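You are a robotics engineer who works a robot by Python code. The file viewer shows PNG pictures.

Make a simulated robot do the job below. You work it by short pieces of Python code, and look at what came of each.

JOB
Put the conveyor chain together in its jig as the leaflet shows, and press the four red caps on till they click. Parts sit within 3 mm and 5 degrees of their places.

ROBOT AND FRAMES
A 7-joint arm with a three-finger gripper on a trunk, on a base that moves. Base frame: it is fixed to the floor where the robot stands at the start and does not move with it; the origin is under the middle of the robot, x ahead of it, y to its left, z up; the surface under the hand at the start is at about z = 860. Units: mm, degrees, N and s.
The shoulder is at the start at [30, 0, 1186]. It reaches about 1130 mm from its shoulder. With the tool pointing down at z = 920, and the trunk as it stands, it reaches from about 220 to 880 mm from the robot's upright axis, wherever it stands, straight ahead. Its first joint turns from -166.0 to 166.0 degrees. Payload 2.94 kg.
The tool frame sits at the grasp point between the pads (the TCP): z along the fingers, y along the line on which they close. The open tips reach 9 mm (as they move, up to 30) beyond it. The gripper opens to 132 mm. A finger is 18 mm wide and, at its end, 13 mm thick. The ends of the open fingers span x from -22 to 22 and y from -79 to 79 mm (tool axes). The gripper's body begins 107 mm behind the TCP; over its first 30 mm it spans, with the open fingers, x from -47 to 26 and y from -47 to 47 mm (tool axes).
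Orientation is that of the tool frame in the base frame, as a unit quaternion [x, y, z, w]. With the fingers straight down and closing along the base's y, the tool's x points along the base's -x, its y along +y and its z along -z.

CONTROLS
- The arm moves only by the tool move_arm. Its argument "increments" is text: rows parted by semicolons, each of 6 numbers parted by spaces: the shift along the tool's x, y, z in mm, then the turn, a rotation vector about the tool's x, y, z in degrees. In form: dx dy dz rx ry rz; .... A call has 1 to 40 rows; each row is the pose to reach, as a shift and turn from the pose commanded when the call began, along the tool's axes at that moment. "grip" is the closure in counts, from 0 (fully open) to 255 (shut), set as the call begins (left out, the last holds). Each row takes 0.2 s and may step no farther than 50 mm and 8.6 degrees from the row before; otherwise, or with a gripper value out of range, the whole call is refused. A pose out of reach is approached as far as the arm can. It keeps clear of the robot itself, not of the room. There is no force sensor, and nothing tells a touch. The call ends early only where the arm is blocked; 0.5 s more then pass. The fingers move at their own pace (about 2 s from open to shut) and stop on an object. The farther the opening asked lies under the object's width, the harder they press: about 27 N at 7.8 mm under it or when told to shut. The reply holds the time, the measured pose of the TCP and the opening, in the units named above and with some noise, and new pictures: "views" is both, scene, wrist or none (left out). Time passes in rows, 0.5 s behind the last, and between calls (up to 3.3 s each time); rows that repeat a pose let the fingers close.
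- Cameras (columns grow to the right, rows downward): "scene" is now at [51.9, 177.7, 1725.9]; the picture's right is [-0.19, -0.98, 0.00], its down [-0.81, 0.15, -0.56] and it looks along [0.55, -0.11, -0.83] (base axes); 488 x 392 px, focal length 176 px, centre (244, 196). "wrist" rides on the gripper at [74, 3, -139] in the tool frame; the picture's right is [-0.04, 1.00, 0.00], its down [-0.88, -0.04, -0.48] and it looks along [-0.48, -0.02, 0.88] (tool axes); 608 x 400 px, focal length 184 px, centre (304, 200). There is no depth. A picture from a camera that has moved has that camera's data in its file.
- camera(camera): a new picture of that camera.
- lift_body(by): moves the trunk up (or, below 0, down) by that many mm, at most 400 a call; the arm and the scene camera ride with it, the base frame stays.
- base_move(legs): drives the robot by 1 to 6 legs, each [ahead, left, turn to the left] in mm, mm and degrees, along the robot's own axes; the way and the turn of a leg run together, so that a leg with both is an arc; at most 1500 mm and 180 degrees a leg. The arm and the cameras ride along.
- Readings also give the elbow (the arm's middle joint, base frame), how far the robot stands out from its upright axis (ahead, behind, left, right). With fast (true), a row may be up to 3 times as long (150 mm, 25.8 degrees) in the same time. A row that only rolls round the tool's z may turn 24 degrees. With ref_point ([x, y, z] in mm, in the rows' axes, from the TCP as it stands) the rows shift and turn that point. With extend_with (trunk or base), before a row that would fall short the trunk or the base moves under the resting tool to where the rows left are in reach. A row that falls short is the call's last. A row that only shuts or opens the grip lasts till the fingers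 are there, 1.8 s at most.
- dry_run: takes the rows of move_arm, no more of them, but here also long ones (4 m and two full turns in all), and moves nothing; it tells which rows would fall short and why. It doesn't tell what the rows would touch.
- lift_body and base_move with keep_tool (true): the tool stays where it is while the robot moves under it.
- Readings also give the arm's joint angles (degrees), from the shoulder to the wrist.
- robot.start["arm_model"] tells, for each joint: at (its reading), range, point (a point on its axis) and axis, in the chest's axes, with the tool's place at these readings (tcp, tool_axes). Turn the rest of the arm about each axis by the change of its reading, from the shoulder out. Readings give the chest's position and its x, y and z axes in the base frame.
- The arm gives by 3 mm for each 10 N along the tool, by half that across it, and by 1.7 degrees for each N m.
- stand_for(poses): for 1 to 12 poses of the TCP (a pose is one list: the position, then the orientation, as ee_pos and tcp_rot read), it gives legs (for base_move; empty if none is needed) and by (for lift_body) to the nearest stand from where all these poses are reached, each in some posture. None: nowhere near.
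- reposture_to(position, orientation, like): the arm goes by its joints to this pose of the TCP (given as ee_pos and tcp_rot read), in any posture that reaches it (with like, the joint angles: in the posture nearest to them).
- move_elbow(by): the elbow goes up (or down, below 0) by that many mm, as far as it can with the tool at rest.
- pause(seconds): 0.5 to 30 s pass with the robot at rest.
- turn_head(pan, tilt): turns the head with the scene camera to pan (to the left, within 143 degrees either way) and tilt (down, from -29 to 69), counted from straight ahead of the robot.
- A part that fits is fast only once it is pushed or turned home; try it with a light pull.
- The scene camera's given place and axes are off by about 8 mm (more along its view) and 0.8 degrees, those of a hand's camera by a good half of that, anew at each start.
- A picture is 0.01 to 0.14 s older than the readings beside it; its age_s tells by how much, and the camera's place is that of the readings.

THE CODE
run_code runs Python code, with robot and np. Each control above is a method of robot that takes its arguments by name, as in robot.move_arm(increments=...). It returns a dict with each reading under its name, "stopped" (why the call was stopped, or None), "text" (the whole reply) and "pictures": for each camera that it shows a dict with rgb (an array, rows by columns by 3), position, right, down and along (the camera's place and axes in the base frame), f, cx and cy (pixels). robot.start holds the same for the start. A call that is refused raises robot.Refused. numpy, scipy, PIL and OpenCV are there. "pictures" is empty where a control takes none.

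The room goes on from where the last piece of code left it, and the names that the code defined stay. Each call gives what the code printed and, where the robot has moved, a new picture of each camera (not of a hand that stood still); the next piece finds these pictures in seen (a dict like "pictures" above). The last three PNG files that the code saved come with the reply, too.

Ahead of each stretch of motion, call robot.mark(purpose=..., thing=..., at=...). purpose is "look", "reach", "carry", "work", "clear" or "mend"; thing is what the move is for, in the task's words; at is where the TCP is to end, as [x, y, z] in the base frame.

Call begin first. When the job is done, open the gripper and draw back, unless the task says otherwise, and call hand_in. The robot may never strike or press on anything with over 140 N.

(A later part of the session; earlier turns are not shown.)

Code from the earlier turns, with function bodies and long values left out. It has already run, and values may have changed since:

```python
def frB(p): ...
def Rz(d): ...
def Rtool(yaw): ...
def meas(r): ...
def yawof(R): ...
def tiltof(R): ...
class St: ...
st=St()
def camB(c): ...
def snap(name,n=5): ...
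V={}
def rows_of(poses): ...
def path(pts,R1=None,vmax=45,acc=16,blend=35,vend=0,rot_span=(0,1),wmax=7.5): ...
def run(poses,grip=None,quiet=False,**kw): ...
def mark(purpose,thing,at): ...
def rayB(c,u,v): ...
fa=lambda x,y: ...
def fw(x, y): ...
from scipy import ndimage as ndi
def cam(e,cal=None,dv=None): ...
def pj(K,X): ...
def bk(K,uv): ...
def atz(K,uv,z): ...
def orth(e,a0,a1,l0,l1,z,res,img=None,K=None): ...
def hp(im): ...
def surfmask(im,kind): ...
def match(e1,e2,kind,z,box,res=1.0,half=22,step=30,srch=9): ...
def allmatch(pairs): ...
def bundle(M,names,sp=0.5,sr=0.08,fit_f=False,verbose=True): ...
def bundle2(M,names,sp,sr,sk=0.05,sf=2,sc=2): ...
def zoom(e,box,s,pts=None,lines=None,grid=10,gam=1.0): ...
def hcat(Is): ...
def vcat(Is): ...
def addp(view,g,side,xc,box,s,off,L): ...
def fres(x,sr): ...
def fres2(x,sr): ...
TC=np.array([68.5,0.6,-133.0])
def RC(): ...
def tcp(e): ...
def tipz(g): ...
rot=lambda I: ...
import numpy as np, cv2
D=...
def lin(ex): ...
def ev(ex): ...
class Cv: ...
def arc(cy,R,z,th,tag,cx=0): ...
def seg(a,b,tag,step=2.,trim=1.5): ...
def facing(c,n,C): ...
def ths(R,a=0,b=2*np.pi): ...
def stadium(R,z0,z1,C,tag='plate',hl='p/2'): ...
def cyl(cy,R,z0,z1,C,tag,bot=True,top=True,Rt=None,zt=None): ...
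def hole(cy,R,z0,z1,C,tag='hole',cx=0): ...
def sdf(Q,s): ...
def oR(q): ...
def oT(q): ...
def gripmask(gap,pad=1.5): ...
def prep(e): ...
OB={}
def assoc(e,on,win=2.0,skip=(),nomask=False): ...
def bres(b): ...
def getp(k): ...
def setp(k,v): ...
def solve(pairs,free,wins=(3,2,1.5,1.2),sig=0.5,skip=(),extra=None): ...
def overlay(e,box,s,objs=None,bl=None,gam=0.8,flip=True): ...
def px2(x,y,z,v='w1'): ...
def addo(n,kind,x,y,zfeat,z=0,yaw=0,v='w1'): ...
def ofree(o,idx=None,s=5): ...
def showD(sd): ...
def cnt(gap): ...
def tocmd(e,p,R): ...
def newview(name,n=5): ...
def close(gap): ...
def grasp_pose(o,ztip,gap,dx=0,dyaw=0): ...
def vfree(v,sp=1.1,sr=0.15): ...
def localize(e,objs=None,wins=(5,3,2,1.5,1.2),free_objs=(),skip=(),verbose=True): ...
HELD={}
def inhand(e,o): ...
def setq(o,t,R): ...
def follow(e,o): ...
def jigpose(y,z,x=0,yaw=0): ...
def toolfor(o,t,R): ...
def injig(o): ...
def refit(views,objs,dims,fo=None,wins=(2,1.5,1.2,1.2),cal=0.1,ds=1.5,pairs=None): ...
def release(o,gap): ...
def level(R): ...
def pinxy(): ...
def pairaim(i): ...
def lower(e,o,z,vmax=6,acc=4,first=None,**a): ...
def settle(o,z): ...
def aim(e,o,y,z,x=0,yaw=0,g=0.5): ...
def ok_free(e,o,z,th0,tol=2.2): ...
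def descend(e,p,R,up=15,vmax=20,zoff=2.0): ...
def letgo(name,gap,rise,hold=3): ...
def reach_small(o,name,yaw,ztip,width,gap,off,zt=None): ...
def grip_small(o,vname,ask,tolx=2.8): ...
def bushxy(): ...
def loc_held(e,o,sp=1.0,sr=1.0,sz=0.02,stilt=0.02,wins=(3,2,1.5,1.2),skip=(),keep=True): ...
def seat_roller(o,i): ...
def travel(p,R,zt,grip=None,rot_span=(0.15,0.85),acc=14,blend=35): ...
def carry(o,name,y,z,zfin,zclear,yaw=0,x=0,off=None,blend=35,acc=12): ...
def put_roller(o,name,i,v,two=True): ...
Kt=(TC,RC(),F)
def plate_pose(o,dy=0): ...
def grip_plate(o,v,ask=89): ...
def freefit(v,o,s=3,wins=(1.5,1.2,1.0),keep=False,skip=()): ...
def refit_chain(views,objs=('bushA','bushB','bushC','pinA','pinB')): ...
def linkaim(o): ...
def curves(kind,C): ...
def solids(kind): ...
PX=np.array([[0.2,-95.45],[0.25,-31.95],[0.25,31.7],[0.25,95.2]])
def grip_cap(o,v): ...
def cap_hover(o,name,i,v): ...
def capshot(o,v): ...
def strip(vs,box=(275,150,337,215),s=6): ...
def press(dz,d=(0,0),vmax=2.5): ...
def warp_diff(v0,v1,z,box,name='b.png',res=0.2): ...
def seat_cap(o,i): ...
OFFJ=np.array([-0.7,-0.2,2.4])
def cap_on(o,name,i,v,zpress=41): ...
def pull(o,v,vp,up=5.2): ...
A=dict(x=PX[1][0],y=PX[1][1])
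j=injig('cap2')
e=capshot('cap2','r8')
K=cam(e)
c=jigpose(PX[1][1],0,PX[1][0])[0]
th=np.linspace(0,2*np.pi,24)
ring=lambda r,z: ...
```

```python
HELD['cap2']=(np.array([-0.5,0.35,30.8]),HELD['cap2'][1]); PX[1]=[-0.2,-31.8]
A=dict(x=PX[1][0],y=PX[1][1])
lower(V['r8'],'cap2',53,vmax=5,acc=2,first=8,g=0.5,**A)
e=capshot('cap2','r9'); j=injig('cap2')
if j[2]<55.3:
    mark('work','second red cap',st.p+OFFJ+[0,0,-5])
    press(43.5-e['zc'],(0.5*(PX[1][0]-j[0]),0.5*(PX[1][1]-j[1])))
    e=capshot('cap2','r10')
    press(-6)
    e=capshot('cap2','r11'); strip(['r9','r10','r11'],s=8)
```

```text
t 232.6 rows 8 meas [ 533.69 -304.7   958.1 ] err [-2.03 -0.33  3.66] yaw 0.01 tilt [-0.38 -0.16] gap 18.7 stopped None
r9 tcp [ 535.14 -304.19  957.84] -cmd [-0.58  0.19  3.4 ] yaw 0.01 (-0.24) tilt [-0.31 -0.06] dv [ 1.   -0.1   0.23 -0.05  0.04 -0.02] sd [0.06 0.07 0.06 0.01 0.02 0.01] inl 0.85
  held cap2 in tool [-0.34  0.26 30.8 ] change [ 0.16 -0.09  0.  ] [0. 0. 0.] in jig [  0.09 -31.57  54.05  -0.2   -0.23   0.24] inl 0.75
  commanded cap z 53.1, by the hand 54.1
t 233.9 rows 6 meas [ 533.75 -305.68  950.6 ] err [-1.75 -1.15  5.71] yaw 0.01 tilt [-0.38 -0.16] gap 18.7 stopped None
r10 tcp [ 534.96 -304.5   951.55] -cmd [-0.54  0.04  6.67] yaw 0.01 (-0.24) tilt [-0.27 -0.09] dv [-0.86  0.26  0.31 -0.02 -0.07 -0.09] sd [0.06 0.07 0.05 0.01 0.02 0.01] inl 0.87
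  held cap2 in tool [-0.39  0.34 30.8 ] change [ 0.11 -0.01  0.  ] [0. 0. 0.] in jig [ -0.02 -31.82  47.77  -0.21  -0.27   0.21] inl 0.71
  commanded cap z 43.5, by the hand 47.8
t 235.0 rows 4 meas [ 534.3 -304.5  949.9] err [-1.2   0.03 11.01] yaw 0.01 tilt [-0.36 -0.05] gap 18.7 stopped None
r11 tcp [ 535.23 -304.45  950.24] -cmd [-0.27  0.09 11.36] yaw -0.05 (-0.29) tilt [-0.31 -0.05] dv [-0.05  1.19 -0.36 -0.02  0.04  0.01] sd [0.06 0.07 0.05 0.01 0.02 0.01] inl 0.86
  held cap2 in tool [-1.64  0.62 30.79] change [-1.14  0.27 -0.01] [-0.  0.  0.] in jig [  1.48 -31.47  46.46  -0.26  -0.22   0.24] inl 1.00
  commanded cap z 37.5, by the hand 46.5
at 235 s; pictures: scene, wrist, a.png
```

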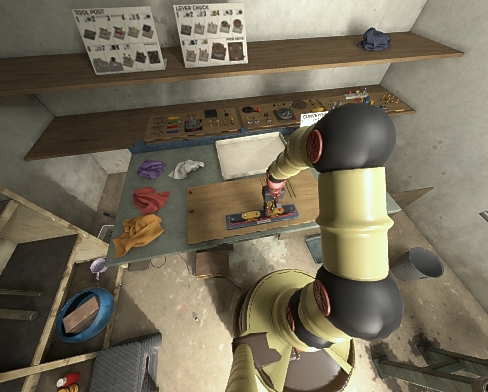

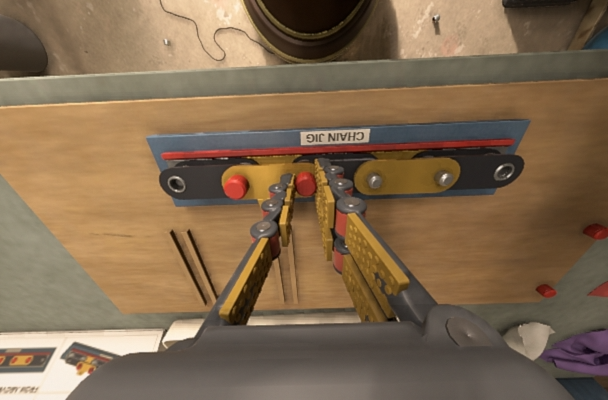

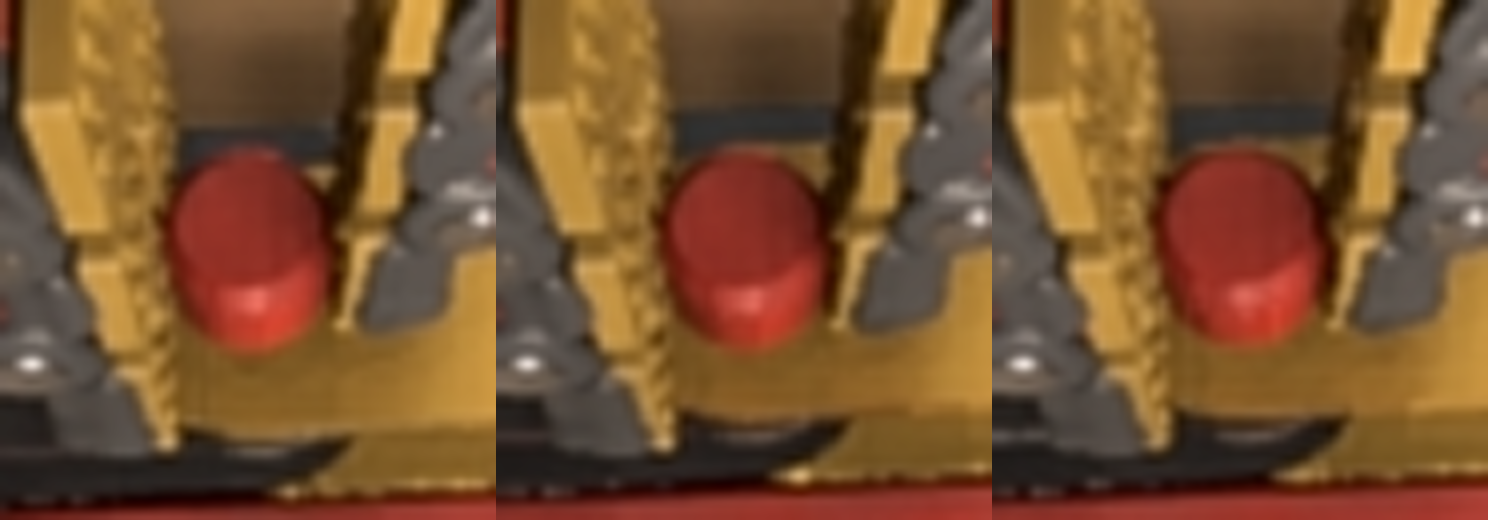

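```python
z0=pull('cap2','r12','r11',up=3.8)
```

```text
t 236.8 rows 6 meas [ 535.45 -305.14  954.9 ] err [ 0.25 -0.61  3.26] yaw 0.01 tilt [-0.34  0.06] gap 18.7 stopped None
r12 tcp [ 535.27 -304.45  954.55] -cmd [0.07 0.08 2.91] yaw 0.03 (-0.22) tilt [-0.25 -0.04] dv [-0.63  0.93  0.87  0.03 -0.06  0.02] sd [0.06 0.07 0.05 0.01 0.02 0.01] inl 0.87
  held cap2 in tool [-0.71  0.24 30.8 ] change [-0.21 -0.11 -0.  ] [0. 0. 0.] in jig [  0.61 -31.85  50.76  -0.19  -0.21   0.19] inl 0.65
  commanded cap z 50.3, by the hand 50.8
  rise 4.3 lag -0.5
at 237 s; pictures: scene, wrist, b.png
```

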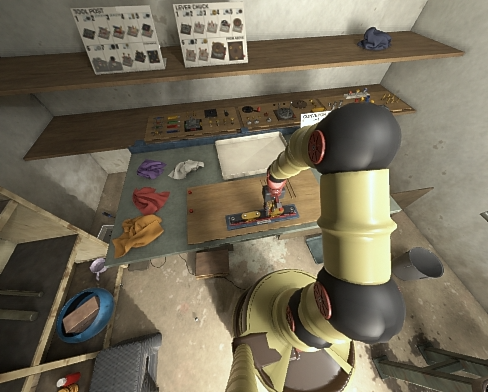

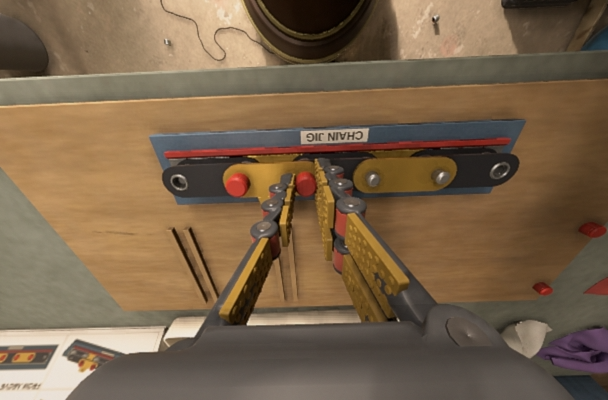

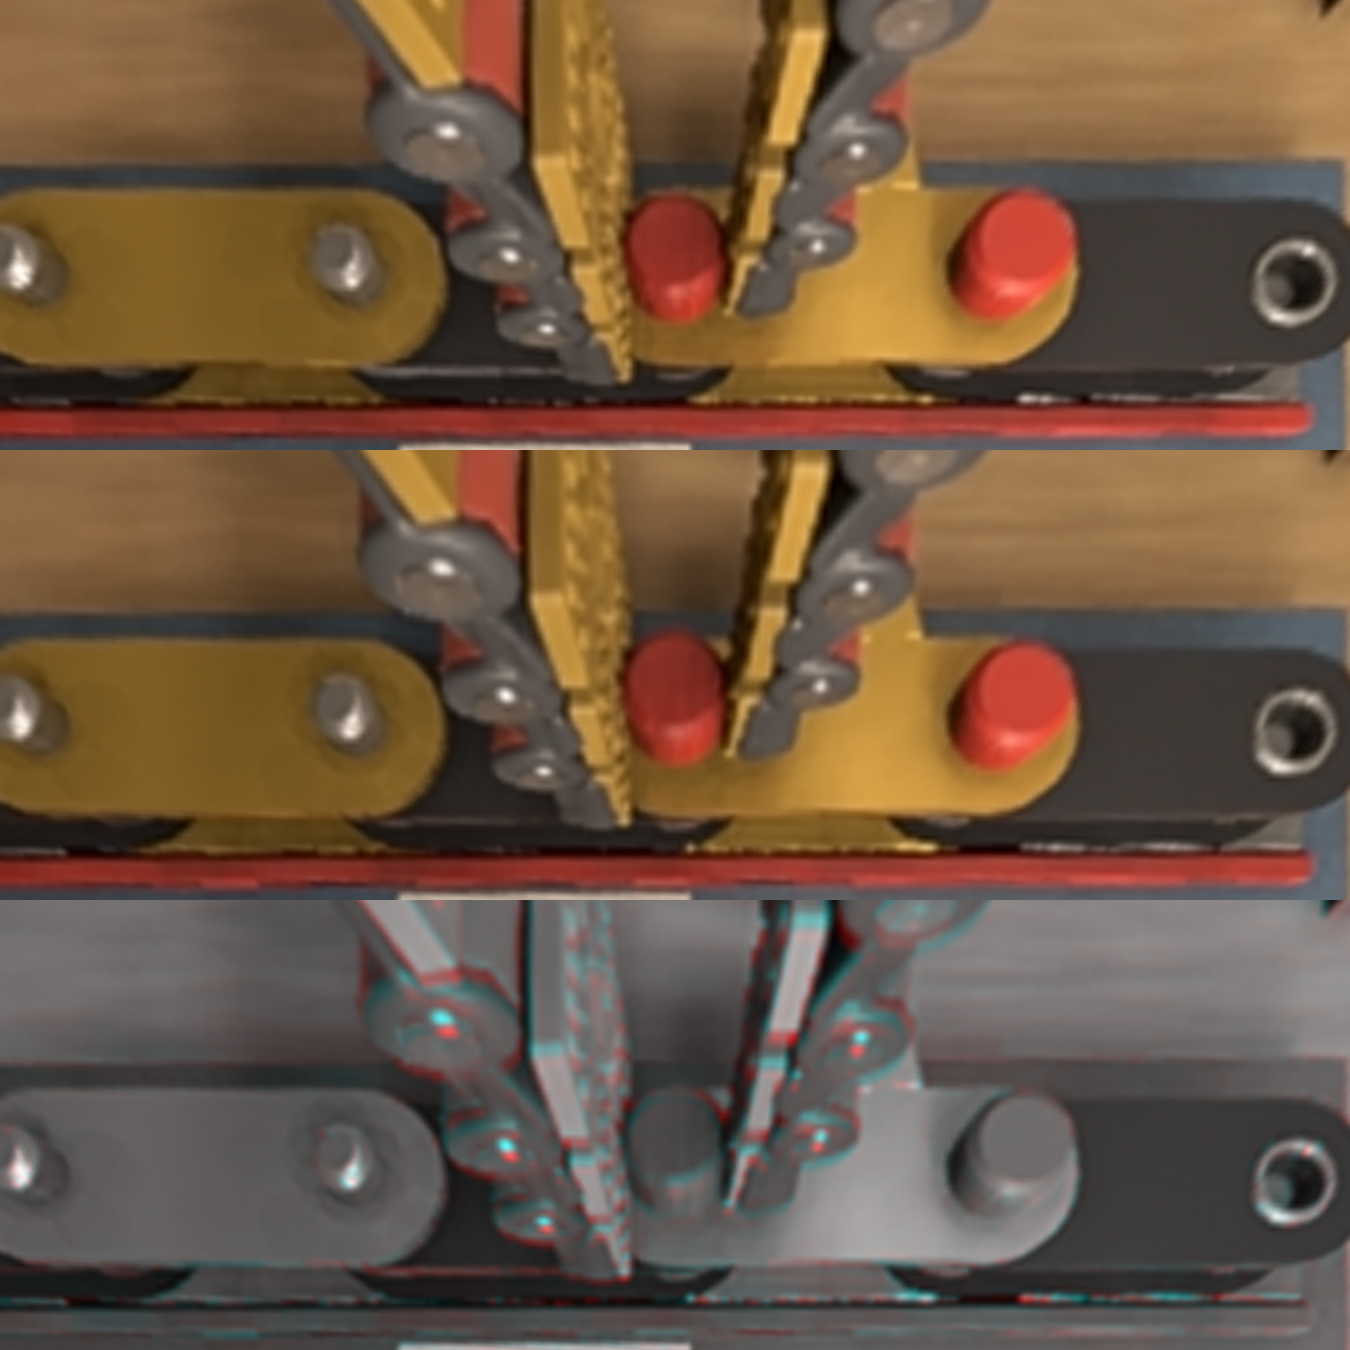

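```python
mark('mend','second red cap',st.p+OFFJ)
run([(st.p,st.R)],grip=cnt(27))
e=newview('r13'); localize(e,[o for o in e['objs'] if o!='cap2'])
warp_diff('r12','r13',48.4,(500,590,-440,-170))
strip(['r10','r12','r13'],s=8)
```

```text
t 237.6 rows 1 meas [ 535.19 -305.26  954.4 ] err [-0.01 -0.73  2.76] yaw -0.11 tilt [ 0.11 -0.02] gap 26.8 stopped None
r13 tcp [ 535.03 -304.59  953.94] -cmd [-0.17 -0.06  2.3 ] yaw 0.01 (-0.23) tilt [ 0.14 -0.16] dv [ 0.8  -0.12 -0.66 -0.01  0.03 -0.1 ] sd [0.06 0.07 0.06 0.01 0.02 0.01] inl 0.87
at 238 s; pictures: scene, wrist, b.png, a.png
```

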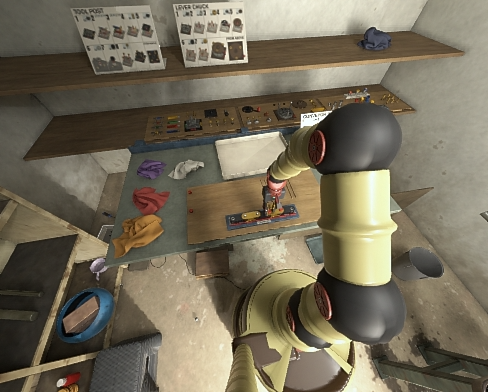

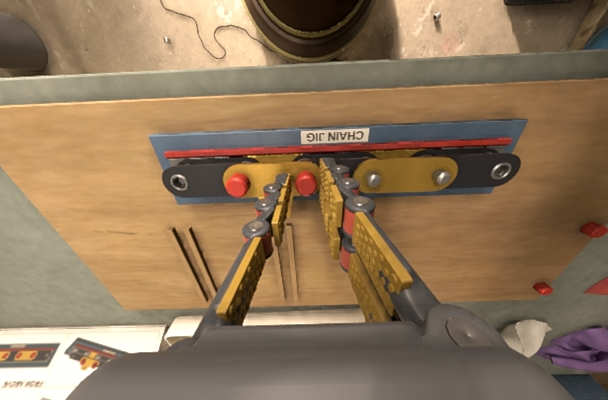

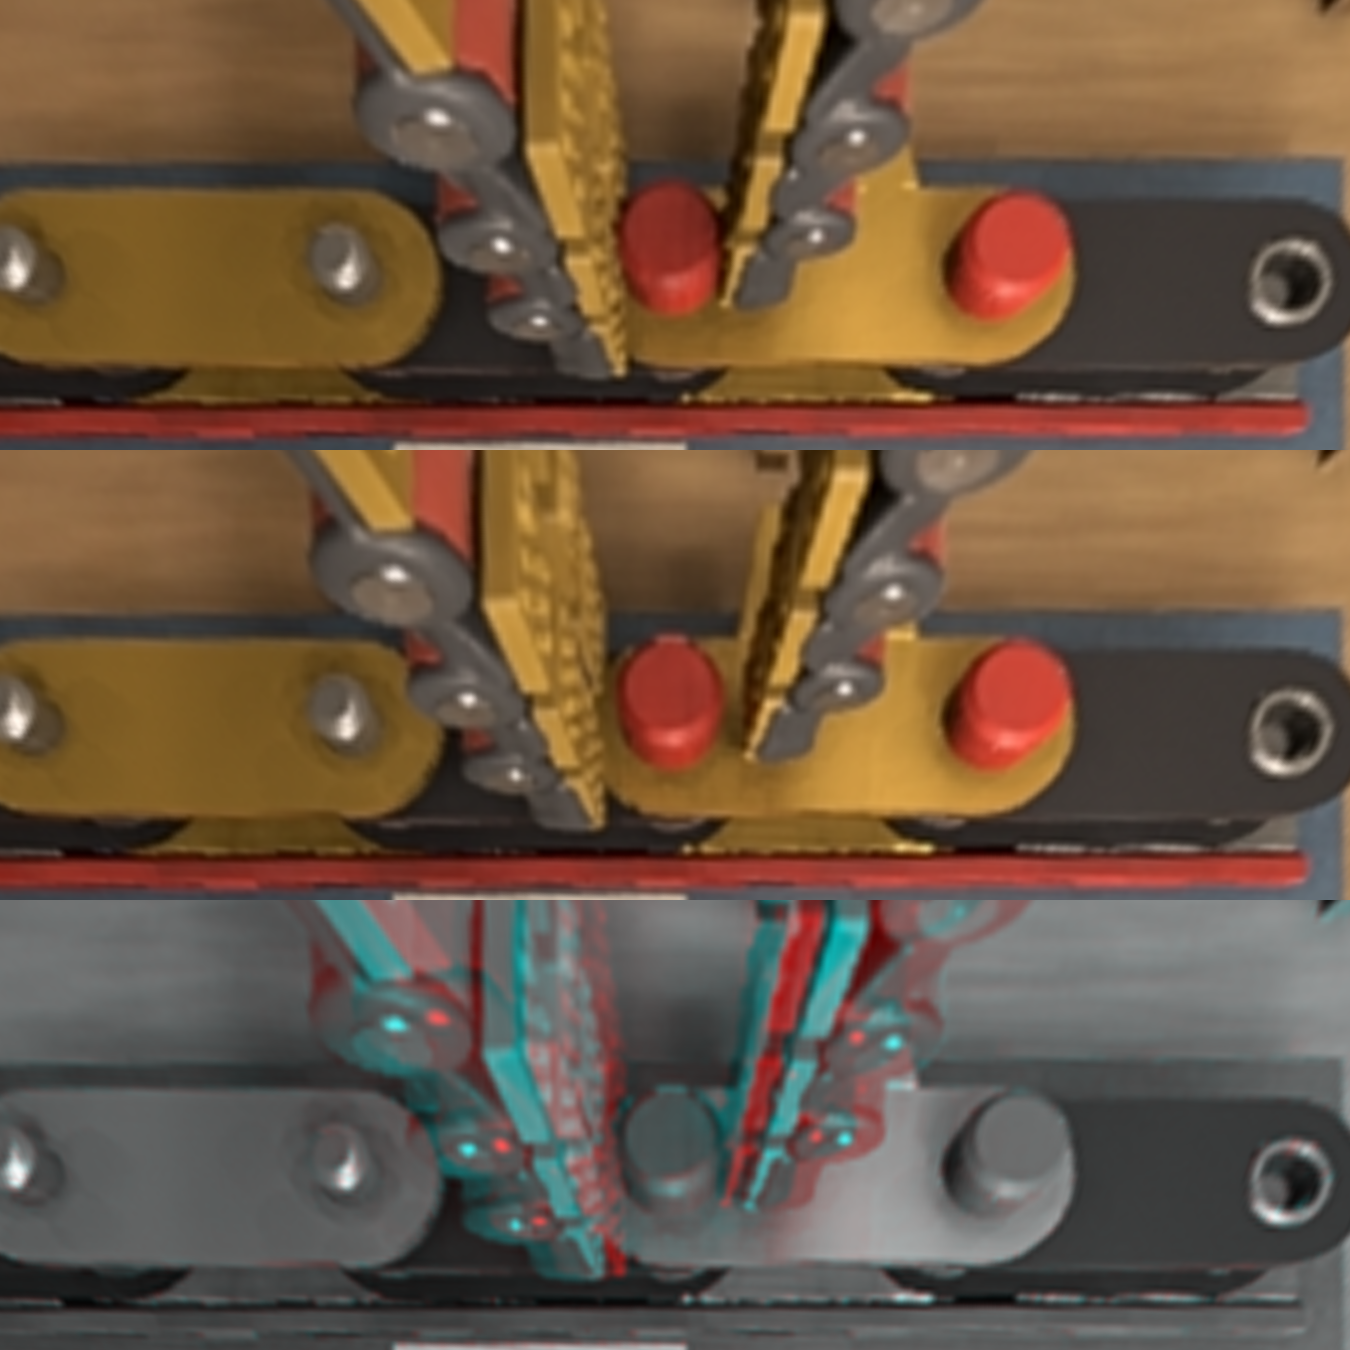

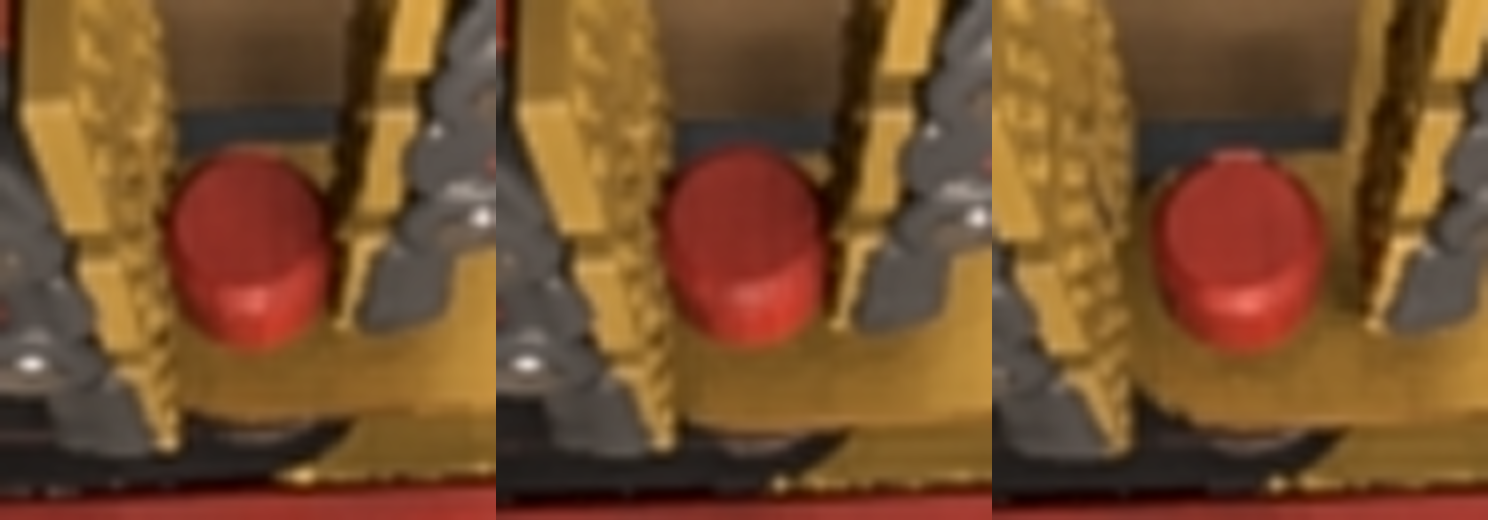

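```python
def capedges(e,u0=305.4,hw=2.5,v0=165,v1=205):
    im=e['c']['rgb'].astype('f4'); vs=np.arange(v0,v1,0.1); out=[]
    red=(im[...,0]-im[...,1])/(im[...,0]+im[...,1]+10)
    pr=np.mean([ndi.map_coordinates(red,[vs-.5,np.full_like(vs,u-.5)+(vs-183)*0.035],order=1) for u in np.linspace(u0-hw,u0+hw,7)],0)
    ins=np.where(pr>0.40)[0]; a,b=ins[0],ins[-1]
    def cross(i,sg):
        lo=pr[i+sg*25]; hi=np.median(pr[min(i-sg*15,i-sg*35):max(i-sg*15,i-sg*35)]); m=(lo+hi)/2; k=i-sg*20
        while pr[k]>m: k+=sg
        return vs[k]
    return cross(a,-1),cross(b,1)
print('view  v_near v_far  tcpz  cmd-lag  x_near(z=bottom assumed)  capz if x0=-0.3 (near, far)')
for v in ['q1g','q2','q3','q4','q5','q6','q7','q8','r1g','r2h','r2f','r2p','r3','r4','r5','r6','r7','r8','r9','r10','r11','r12','r13']:
    e=V[v]; vn,vf=capedges(e); p,R=tcp(e)
    dn=bk(Kt,(305.2,vn)); df=bk(Kt,(305.8,vf)); x0=-0.3
    zb_=TC[2]+dn[2]*(x0+9.45-TC[0])/dn[0]; zt_=TC[2]+df[2]*(x0-9.45-TC[0])/df[0]
    j=OB['jig'][1]; xj=(oR(j).T@(p-oT(j)))[0]
    print('%-4s %.2f %.2f  tcp z %.2f x %.2f  off %.1f gap %.1f  inhand near %.2f far %.2f  -> z %.2f %.2f'%(v,vn,vf,p[2]-D['zb'],xj,(p-e['cmd'][0])[2],e['r']['finger_gap'],zb_,zt_+12.3,p[2]-D['zb']-zb_,p[2]-D['zb']-zt_-12.3))
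```

```text
view  v_near v_far  tcpz  cmd-lag  x_near(z=bottom assumed)  capz if x0=-0.3 (near, far)
q1g  171.60 195.20  tcp z 34.27 x 188.34  off 3.1 gap 19.0  inhand near 30.51 far 31.22  -> z 3.76 3.04
q2   171.50 195.20  tcp z 98.22 x -1.38  off 2.4 gap 19.0  inhand near 30.78 far 31.22  -> z 67.44 67.00
q3   171.30 195.40  tcp z 87.20 x -1.76  off 2.3 gap 19.0  inhand near 31.33 far 30.82  -> z 55.87 56.38
q4   171.30 195.40  tcp z 83.31 x -1.24  off 7.4 gap 19.0  inhand near 31.33 far 30.82  -> z 51.99 52.49
q5   170.70 194.90  tcp z 81.64 x -0.15  off 10.3 gap 18.6  inhand near 32.98 far 31.84  -> z 48.66 49.80
q6   170.70 195.00  tcp z 82.22 x -0.57  off -0.2 gap 18.6  inhand near 32.98 far 31.63  -> z 49.24 50.59
q7   170.80 195.00  tcp z 84.74 x -0.81  off 0.2 gap 18.6  inhand near 32.70 far 31.63  -> z 52.04 53.11
q8   170.80 195.00  tcp z 81.57 x -0.84  off 3.2 gap 18.6  inhand near 32.70 far 31.63  -> z 48.86 49.93
r1g  172.30 195.80  tcp z 32.74 x 76.71  off 2.1 gap 19.3  inhand near 28.63 far 30.01  -> z 4.11 2.73
r2h  172.10 195.40  tcp z 96.35 x -0.89  off 2.0 gap 19.3  inhand near 29.16 far 30.82  -> z 67.18 65.53
r2f  172.00 195.50  tcp z 87.58 x -1.84  off 3.7 gap 19.3  inhand near 29.43 far 30.62  -> z 58.15 56.97
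r2p  171.30 194.90  tcp z 79.77 x 0.05  off 8.4 gap 18.7  inhand near 31.33 far 31.84  -> z 48.44 47.93
r3   171.20 195.20  tcp z 85.37 x -1.11  off 2.8 gap 18.7  inhand near 31.60 far 31.22  -> z 53.77 54.15
r4   171.20 195.10  tcp z 94.23 x -1.18  off 2.2 gap 18.7  inhand near 31.60 far 31.43  -> z 62.63 62.80
r5   171.20 195.40  tcp z 86.47 x 0.34  off 3.6 gap 18.7  inhand near 31.60 far 30.82  -> z 54.87 55.65
r6   171.30 195.30  tcp z 79.12 x -0.18  off 11.3 gap 18.7  inhand near 31.33 far 31.02  -> z 47.79 48.10
r7   171.40 196.00  tcp z 85.02 x -0.59  off 3.3 gap 18.7  inhand near 31.05 far 29.61  -> z 53.97 55.41
r8   171.80 195.90  tcp z 108.75 x -1.65  off 2.0 gap 18.7  inhand near 29.97 far 29.81  -> z 78.78 78.93
r9   171.40 195.90  tcp z 84.85 x -0.09  off 3.4 gap 18.7  inhand near 31.05 far 29.81  -> z 53.80 55.04
r10  171.50 195.90  tcp z 78.57 x -0.27  off 6.7 gap 18.7  inhand near 30.78 far 29.81  -> z 47.79 48.76
r11  172.00 196.30  tcp z 77.26 x 0.00  off 11.4 gap 18.7  inhand near 29.43 far 29.01  -> z 47.83 48.24
r12  171.90 196.80  tcp z 81.56 x 0.04  off 2.9 gap 18.7  inhand near 29.70 far 28.03  -> z 51.86 53.53
r13  171.20 195.20  tcp z 80.95 x -0.20  off 2.3 gap 26.8  inhand near 31.60 far 31.22  -> z 49.35 49.73
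at 238 s; pictures: none, as the robot has not moved
```

```python
from PIL import Image
w=robot.camera(camera='wrist')['pictures']['wrist']; s_=robot.camera(camera='scene')['pictures']['scene']
Image.fromarray(w['rgb']).resize((1216,800),Image.LANCZOS).save('a.png')
Image.fromarray(s_['rgb']).resize((1220,980),Image.LANCZOS).save('b.png')
import os; print(os.listdir('.'))
print([k for k in V])
```

```text
['log_046.pkl', 'log_042.pkl', 'now.json', 'log_027.pkl', '.link', 'log_008.pkl', 'log_082.pkl', 'log_002.pkl', 'log_033.pkl', 'log_085.pkl', 'log_094.pkl', 'log_108.pkl', 'log_034.pkl', 'log_048.pkl', 'log_021.pkl', 'log_089.pkl', 'log_052.pkl', '.new', 'log_050.pkl', 'log_011.pkl', 'log_104.pkl', 'log_061.pkl', 'log_070.pkl', 'log_096.pkl', 'a.png', 'log_037.pkl', 'log_015.pkl', 'log_051.pkl', 'log_032.pkl', 'log_100.pkl', 'log_080.pkl', '.mark', 'log_059.pkl', 'log_036.pkl', 'c.png', 'log_026.pkl', 'log_109.pkl', 'log_075.pkl', 'log_110.pkl', 'log_079.pkl', 'log_047.pkl', 'log_056.pkl', 'log_013.pkl', 'log_049.pkl', 'log_063.pkl', 'log_068.pkl', 'log_014.pkl', 'log_084.pkl', '.shown', 'log_058.pkl', 'log_031.pkl', 'log_030.pkl', 'log_107.pkl', 'log_012.pkl', 'log_103.pkl', 'log_029.pkl', 'log_039.pkl', 'log_087.pkl', 'log_105.pkl', 'log_028.pkl', 'log_073.pkl', 'log_024.pkl', 'log_022.pkl', 'log_098.pkl', 'log_078.pkl', 'log_020.pkl', 'log_057.pkl', 'log_102.pkl', 'log_093.pkl', 'log_099.pkl', 'log_004.pkl', 'log_017.pkl', 'log_062.pkl', 'log_009.pkl', 'printed.txt', 'log_111.pkl', 'log_081.pkl', 'log_071.pkl', 'log_060.pkl', 'log_066.pkl', 'log_072.pkl', 'log_055.pkl', 'log_006.pkl', 'log_010.pkl', 'log_025.pkl', 'log_053.pkl', 'log_106.pkl', 'log_007.pkl', 'log_064.pkl', 'log_005.pkl', 'log_092.pkl', 'log_018.pkl', 'pics', 'log_041.pkl', 'log_023.pkl', 'log_003.pkl',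 'log_083.pkl', 'log_077.pkl', 'log_088.pkl', 'log_054.pkl', 'log_090.pkl', 'log_038.pkl', 'log_065.pkl', 'log_044.pkl', 'log_040.pkl', 'log_074.pkl', 'log_112.pkl', 'log_076.pkl', 'log_069.pkl', 'log_067.pkl', 'log_043.pkl', 'log_035.pkl', 'log_019.pkl', 'log_016.pkl', 'log_045.pkl', 'log_086.pkl', 'log_101.pkl', 'b.png', 'log_095.pkl', 'log_097.pkl', 'log_091.pkl']
['w1', 'w0', 'a1', 'a2', 'a3', 'a4', 'a5', 'a6', 'a7', 'a8', 'a9', 'a10', 'a11', 'b1', 'b2', 'b3', 'b4', 'b5', 'b6', 'c1', 'c2', 'c3', 'c4', 'c5', 'd1', 'd2', 'd3', 'd4', 'd5', 'e1', 'e2', 'e3', 'e4', 'e5', 'e6', 'f1', 'f1g', 'f2', 'f3', 'f4', 'g1', 'g1g', 'g2h', 'g2m', 'g2e', 'h1', 'h1g', 'h2h', 'h2e', 'i1', 'i1g', 'i2h', 'i2e', 'j1', 'j1g', 'j2h', 'j2e', 'k1', 'k1g', 'k2h', 'k2e', 'k3', 'l1', 'l2', 'l3', 'l4', 'l5', 'm1', 'm2', 'm3', 'm4', 'm5', 'n1', 'n2', 'n3', 'n4', 'n5', 'o1', 'o2', 'o3', 'o4', 'o5', 'p1', 'p2', 'p3', 'p4', 'p5', 'q0', 'q1', 'q1g', 'q2', 'q3', 'q4', 'q5', 'q6', 'q7', 'q8', 'r1', 'r1g', 'r2h', 'r2f', 'r2p', 'r3', 'r4', 'r5', 'r6', 'r7', 'r8', 'r9', 'r10', 'r11', 'r12', 'r13']
at 238 s; pictures: a.png, b.png
```

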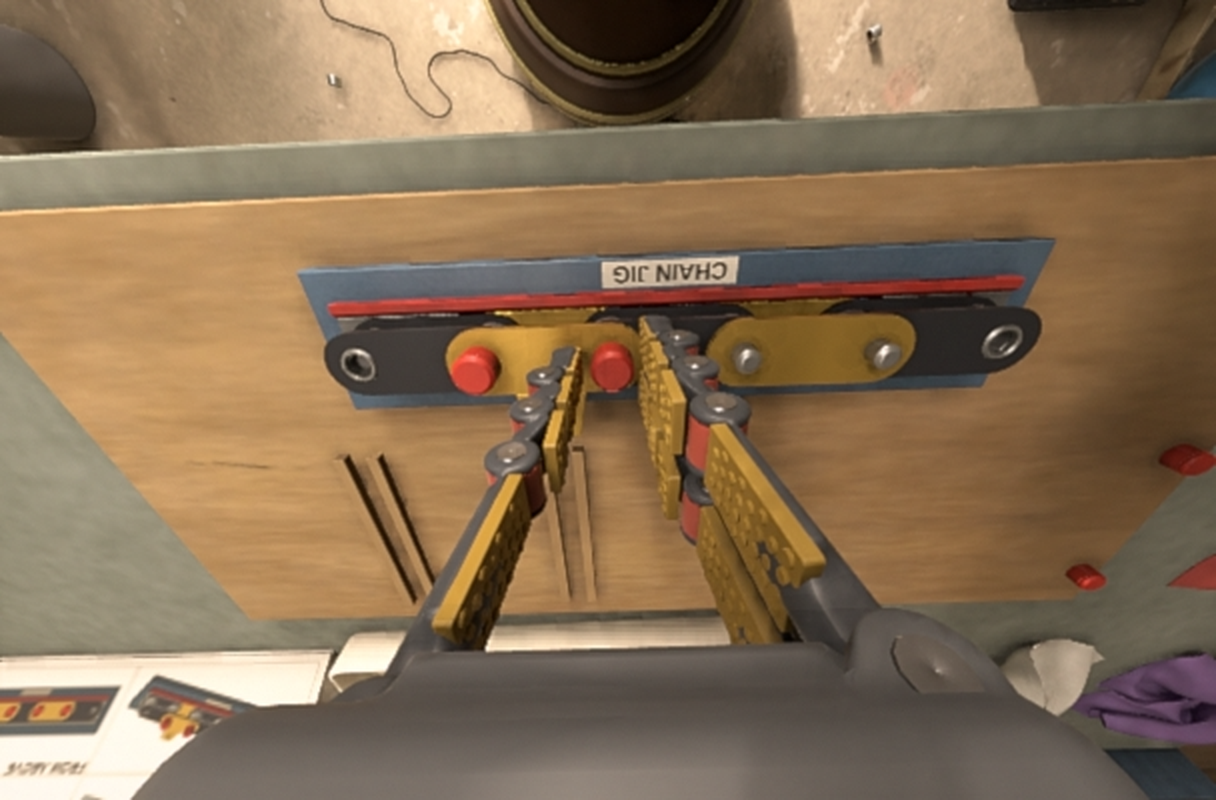

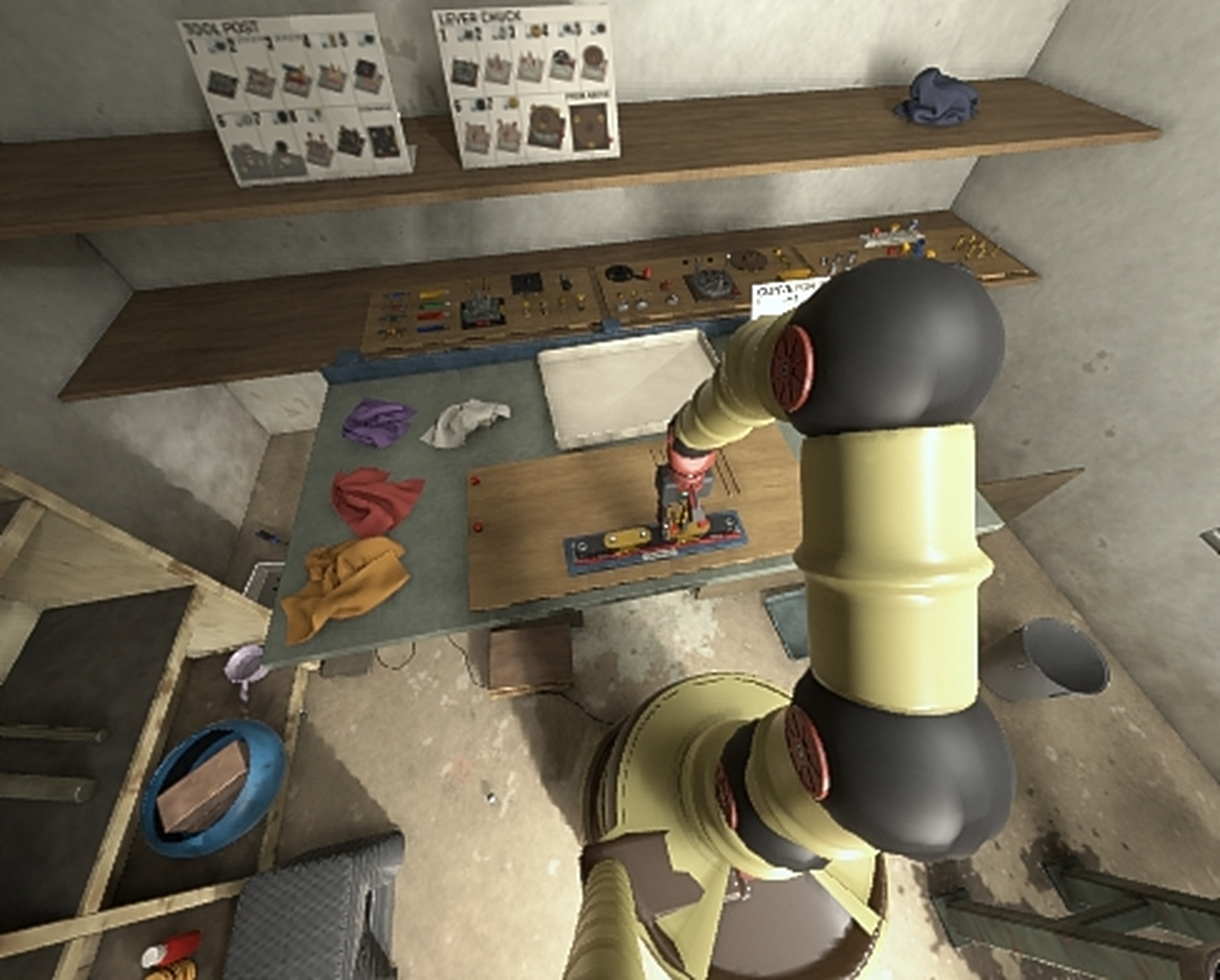

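```python
o='cap2'
mark('mend','second red cap',st.p+OFFJ+[0,0,2.0])
run([(st.p+[0,0,2.0],st.R)])
close(8)
e=newview('r14'); HELD.pop(o,None)
t,R=jigpose(PX[1][1],49.5,PX[1][0]); setq(o,t,R)
bl=localize(e,[k for k in e['objs'] if k!=o])
HELD[o]=inhand(e,o); print(HELD[o][0], capedges(e), tcp(e)[0]-[0,0,D['zb']])
overlay(e,(260,145,350,215),10,bl=bl).save('a.png')
```

```text
t 238.2 rows 1 meas [ 533.81 -305.81  956.6 ] err [-1.39 -1.28  2.96] yaw 0.12 tilt [ 0.09 -0.13] gap 26.8 stopped None
t 239.2 rows 1 meas [ 533.81 -305.81  956.1 ] err [-1.39 -1.28  2.46] yaw 0.12 tilt [ 0.07 -0.25] gap 18.5 stopped None
r14 tcp [ 534.71 -304.84  955.95] -cmd [-0.49 -0.31  2.31] yaw 0.02 (-0.22) tilt [ 0.12 -0.18] dv [-0.18 -0.8   0.18 -0.01  0.02 -0.02] sd [0.06 0.07 0.06 0.01 0.02 0.01] inl 0.88
[-0.25  0.76 33.47] (np.float64(170.2999999999997), np.float64(194.59999999999832)) [ 534.71 -304.84   82.97]
at 239 s; pictures: scene, wrist, a.png
```

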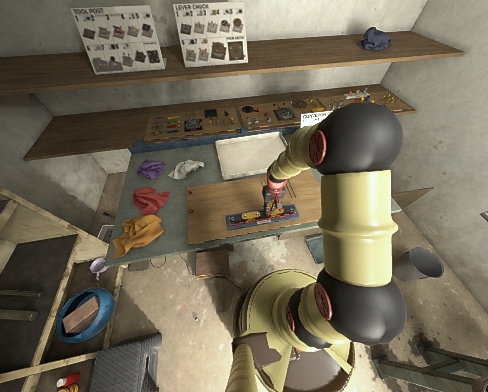

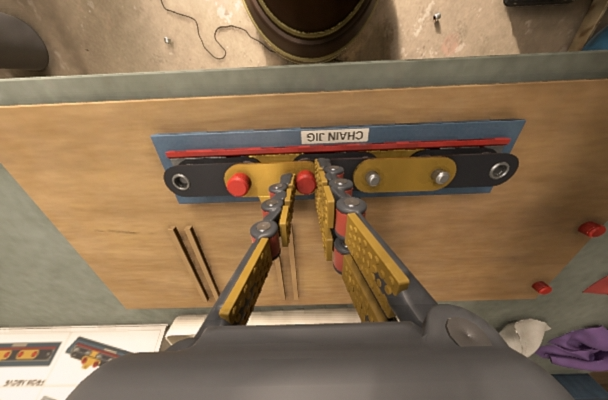

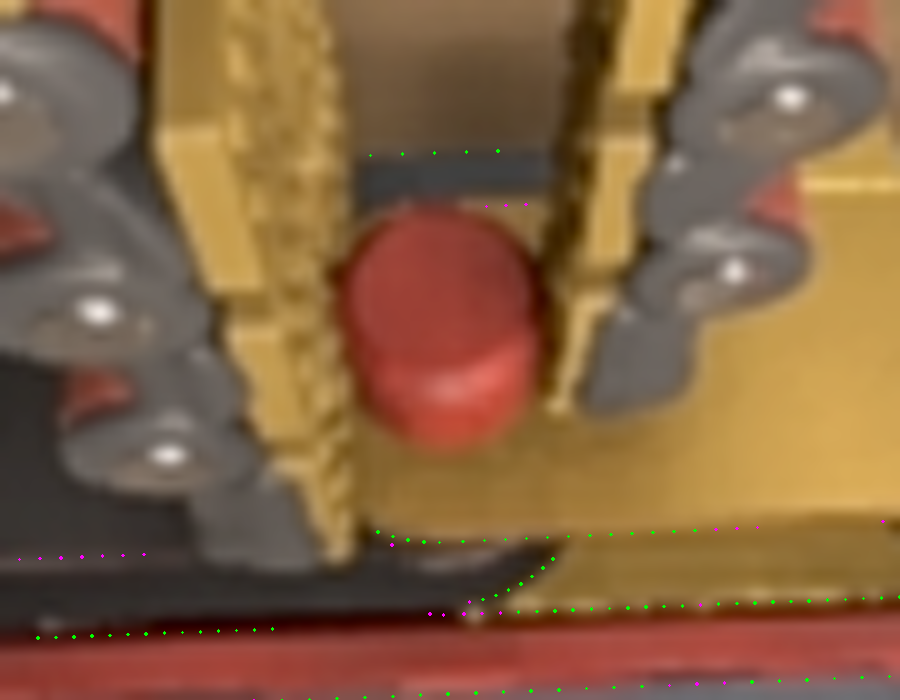

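```python
th,Rh=HELD[o]; HELD[o]=(np.array([th[0],th[1],33.8]),Rh)
top=st.p+[0,0,38]; mark('mend','second red cap',top+OFFJ)
run(path([top],vmax=14,acc=5))
e=capshot(o,'r15'); print(capedges(e))
strip(['r13','r14','r15'],box=(265,140,345,215),s=6)
```

```text
t 240.9 rows 6 meas [ 534.3 -304.5  993.5] err [-0.9   0.03  1.86] yaw 0.12 tilt [ 0.07 -0.25] gap 18.5 stopped None
r15 tcp [ 534.31 -304.08  993.51] -cmd [-0.88  0.45  1.87] yaw 0.03 (-0.21) tilt [ 0.1 -0.2] dv [ 0.19 -0.17  1.58 -0.02 -0.07 -0.12] sd [0.08 0.08 0.06 0.01 0.02 0.01] inl 0.86
  held cap2 in tool [-0.38  0.54 33.8 ] change [-0.13 -0.22  0.  ] [0. 0. 0.] in jig [ -0.48 -31.28  86.73   0.01  -0.02   0.03] inl 1.00
  commanded cap z 87.3, by the hand 86.7
(np.float64(170.3999999999997), np.float64(193.99999999999835))
at 241 s; pictures: scene, wrist, a.png
```

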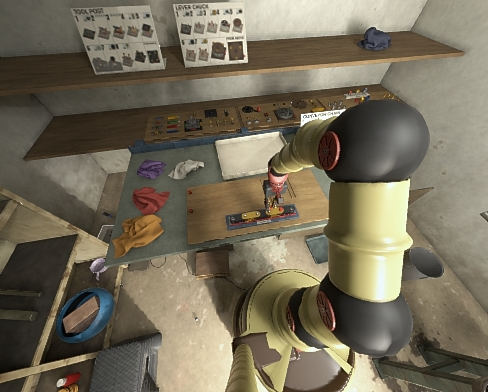

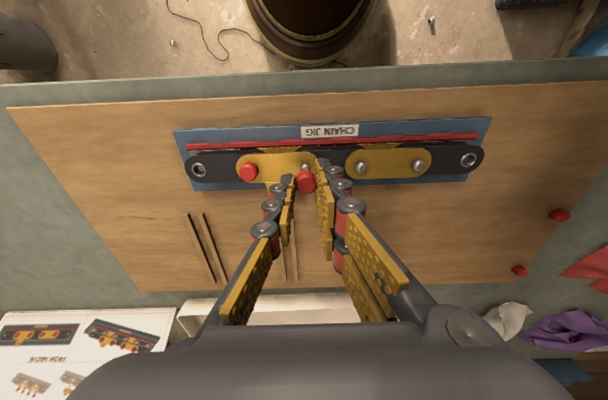

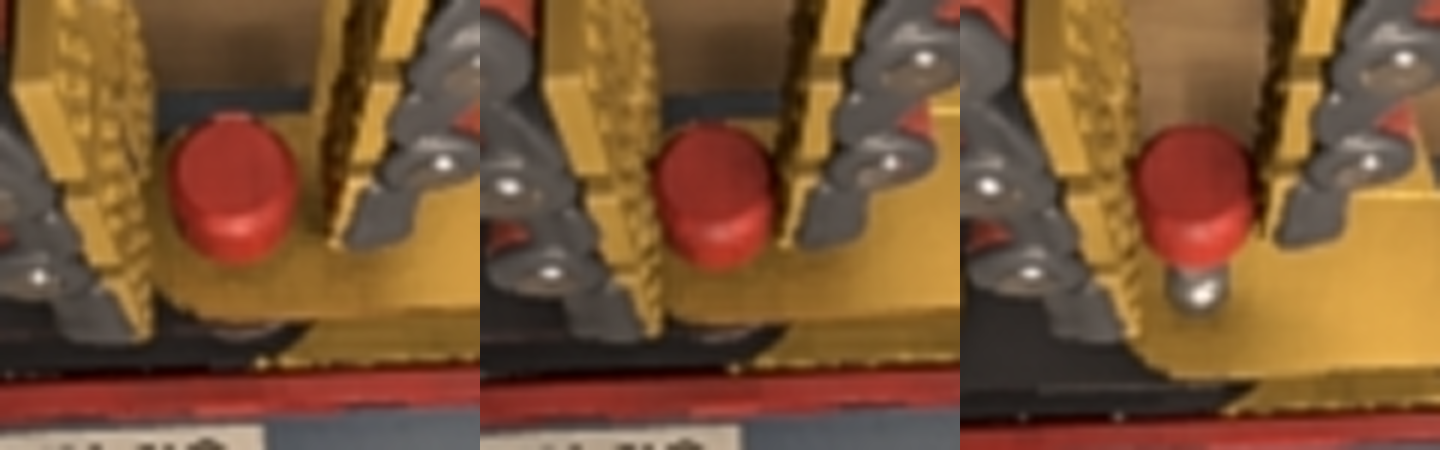

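```python
A=dict(x=PX[1][0],y=PX[1][1])
pc,Rc=aim(e,o,z=53.0,g=0.5,**A)
mark('mend','second red cap',pc+OFFJ+[0,0,-4])
print(pc-st.p)
zs=[83.5,75,67.5,62.5,59,56,54,53]
z0=e['zc']
poses=[(np.r_[(pc[:2] if k>0 else (pc[:2]+st.p[:2])/2),pc[2]+z-53.0],Rc) for k,z in enumerate(zs)]
run(poses)
e=capshot(o,'r16'); print(capedges(e))
strip(['r14','r15','r16'],box=(265,140,345,215),s=6)
```

```text
[  0.32  -0.42 -34.17]
t 242.7 rows 8 meas [ 534.97 -305.28  959.2 ] err [-0.55 -0.33  1.73] yaw 0.12 tilt [-0.04 -0.23] gap 18.5 stopped None
r16 tcp [ 535.03 -304.2   960.46] -cmd [-0.49  0.75  3.  ] yaw 0.02 (-0.10) tilt [ 0.1  -0.19] dv [ 0.49 -0.24 -0.57 -0.08 -0.03  0.04] sd [0.06 0.07 0.06 0.01 0.02 0.01] inl 0.88
  held cap2 in tool [-0.31  0.42 33.8 ] change [-0.06 -0.34  0.  ] [0. 0. 0.] in jig [  0.17 -31.52  53.67   0.    -0.01   0.03] inl 0.79
  commanded cap z 53.1, by the hand 53.7
(np.float64(170.2999999999997), np.float64(194.6999999999983))
at 243 s; pictures: scene, wrist, a.png
```

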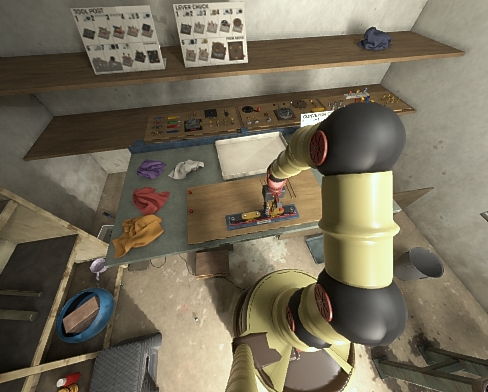

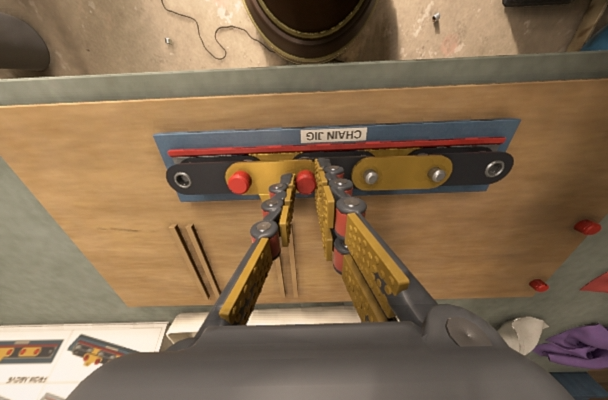

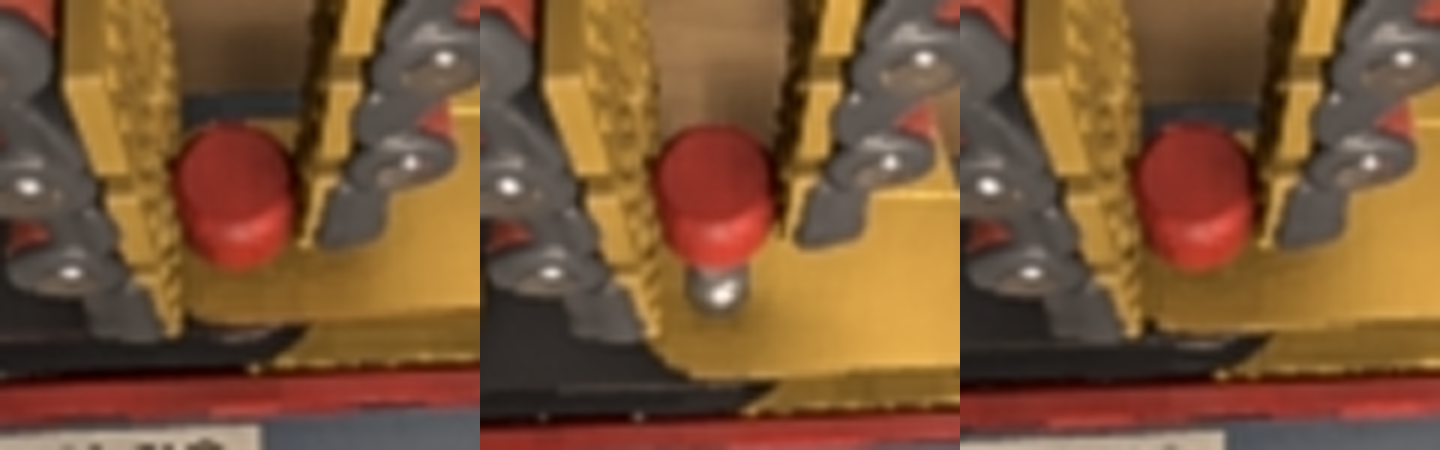

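```python
for v in ['q2','q3','q4','q5','q6','q7','q8','r2h','r2f','r2p','r3','r4','r5','r6','r7','r8','r9','r10','r11','r12','r13','r14','r15','r16']:
    ee=V[v]; p,R=tcp(ee)
    try: ce=capedges(ee)
    except Exception as ex: ce=(np.nan,np.nan)
    zin=33.0-2.77*(ce[0]-170.7)
    print(v,'cmd tcp z %.1f'%(ee['cmd'][0][2]+OFFJ[2]-D['zb']),'tcp z %.1f'%(p[2]-D['zb']),'lag %.1f'%(p[2]-ee['cmd'][0][2]-OFFJ[2]),'xy-cmd',np.round((p-ee['cmd'][0]-OFFJ)[:2],1),'edges %.1f %.1f'%ce,'inhand %.1f'%zin,'cap z %.1f'%(p[2]-D['zb']-zin))
```

```text
q2 cmd tcp z 98.3 tcp z 98.2 lag -0.0 xy-cmd [ 0.2 -0.6] edges 171.5 195.2 inhand 30.8 cap z 67.4
q3 cmd tcp z 87.3 tcp z 87.2 lag -0.1 xy-cmd [-0.3 -0.6] edges 171.3 195.4 inhand 31.3 cap z 55.9
q4 cmd tcp z 78.3 tcp z 83.3 lag 5.0 xy-cmd [-0.  -0.5] edges 171.3 195.4 inhand 31.3 cap z 52.0
q5 cmd tcp z 73.8 tcp z 81.6 lag 7.9 xy-cmd [ 1.1 -0.6] edges 170.7 194.9 inhand 33.0 cap z 48.6
q6 cmd tcp z 84.8 tcp z 82.2 lag -2.6 xy-cmd [ 0.6 -0.2] edges 170.7 195.0 inhand 33.0 cap z 49.2
q7 cmd tcp z 87.0 tcp z 84.7 lag -2.2 xy-cmd [ 0.4 -0.4] edges 170.8 195.0 inhand 32.7 cap z 52.0
q8 cmd tcp z 80.8 tcp z 81.6 lag 0.8 xy-cmd [ 0.4 -0.6] edges 170.8 195.0 inhand 32.7 cap z 48.8
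r2h cmd tcp z 96.7 tcp z 96.3 lag -0.4 xy-cmd [ 0.6 -0.5] edges 172.1 195.4 inhand 29.1 cap z 67.2
r2f cmd tcp z 86.3 tcp z 87.6 lag 1.3 xy-cmd [-0.3  0.4] edges 172.0 195.5 inhand 29.4 cap z 58.2
r2p cmd tcp z 73.7 tcp z 79.8 lag 6.0 xy-cmd [1.3 0. ] edges 171.3 194.9 inhand 31.3 cap z 48.4
r3 cmd tcp z 85.0 tcp z 85.4 lag 0.4 xy-cmd [0.4 0.3] edges 171.2 195.2 inhand 31.6 cap z 53.8
r4 cmd tcp z 94.5 tcp z 94.2 lag -0.2 xy-cmd [0.3 1.2] edges 171.2 195.1 inhand 31.6 cap z 62.6
r5 cmd tcp z 85.2 tcp z 86.5 lag 1.2 xy-cmd [0.8 0.4] edges 171.2 195.4 inhand 31.6 cap z 54.9
r6 cmd tcp z 70.2 tcp z 79.1 lag 8.9 xy-cmd [0.5 1. ] edges 171.3 195.3 inhand 31.3 cap z 47.8
r7 cmd tcp z 84.1 tcp z 85.0 lag 0.9 xy-cmd [0.4 0.3] edges 171.4 196.0 inhand 31.1 cap z 54.0
r8 cmd tcp z 109.1 tcp z 108.7 lag -0.4 xy-cmd [-0.7  0.1] edges 171.8 195.9 inhand 30.0 cap z 78.8
r9 cmd tcp z 83.9 tcp z 84.9 lag 1.0 xy-cmd [0.1 0.4] edges 171.4 195.9 inhand 31.1 cap z 53.8
r10 cmd tcp z 74.3 tcp z 78.6 lag 4.3 xy-cmd [0.2 0.2] edges 171.5 195.9 inhand 30.8 cap z 47.8
r11 cmd tcp z 68.3 tcp z 77.3 lag 9.0 xy-cmd [0.4 0.3] edges 172.0 196.3 inhand 29.4 cap z 47.9
r12 cmd tcp z 81.1 tcp z 81.6 lag 0.5 xy-cmd [0.8 0.3] edges 171.9 196.8 inhand 29.7 cap z 51.9
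r13 cmd tcp z 81.1 tcp z 81.0 lag -0.1 xy-cmd [0.5 0.1] edges 171.2 195.2 inhand 31.6 cap z 49.3
r14 cmd tcp z 83.1 tcp z 83.0 lag -0.1 xy-cmd [ 0.2 -0.1] edges 170.3 194.6 inhand 34.1 cap z 48.9
r15 cmd tcp z 121.1 tcp z 120.5 lag -0.5 xy-cmd [-0.2  0.6] edges 170.4 194.0 inhand 33.8 cap z 86.7
r16 cmd tcp z 86.9 tcp z 87.5 lag 0.6 xy-cmd [0.2 0.9] edges 170.3 194.7 inhand 34.1 cap z 53.4
at 243 s; pictures: none, as the robot has not moved
```

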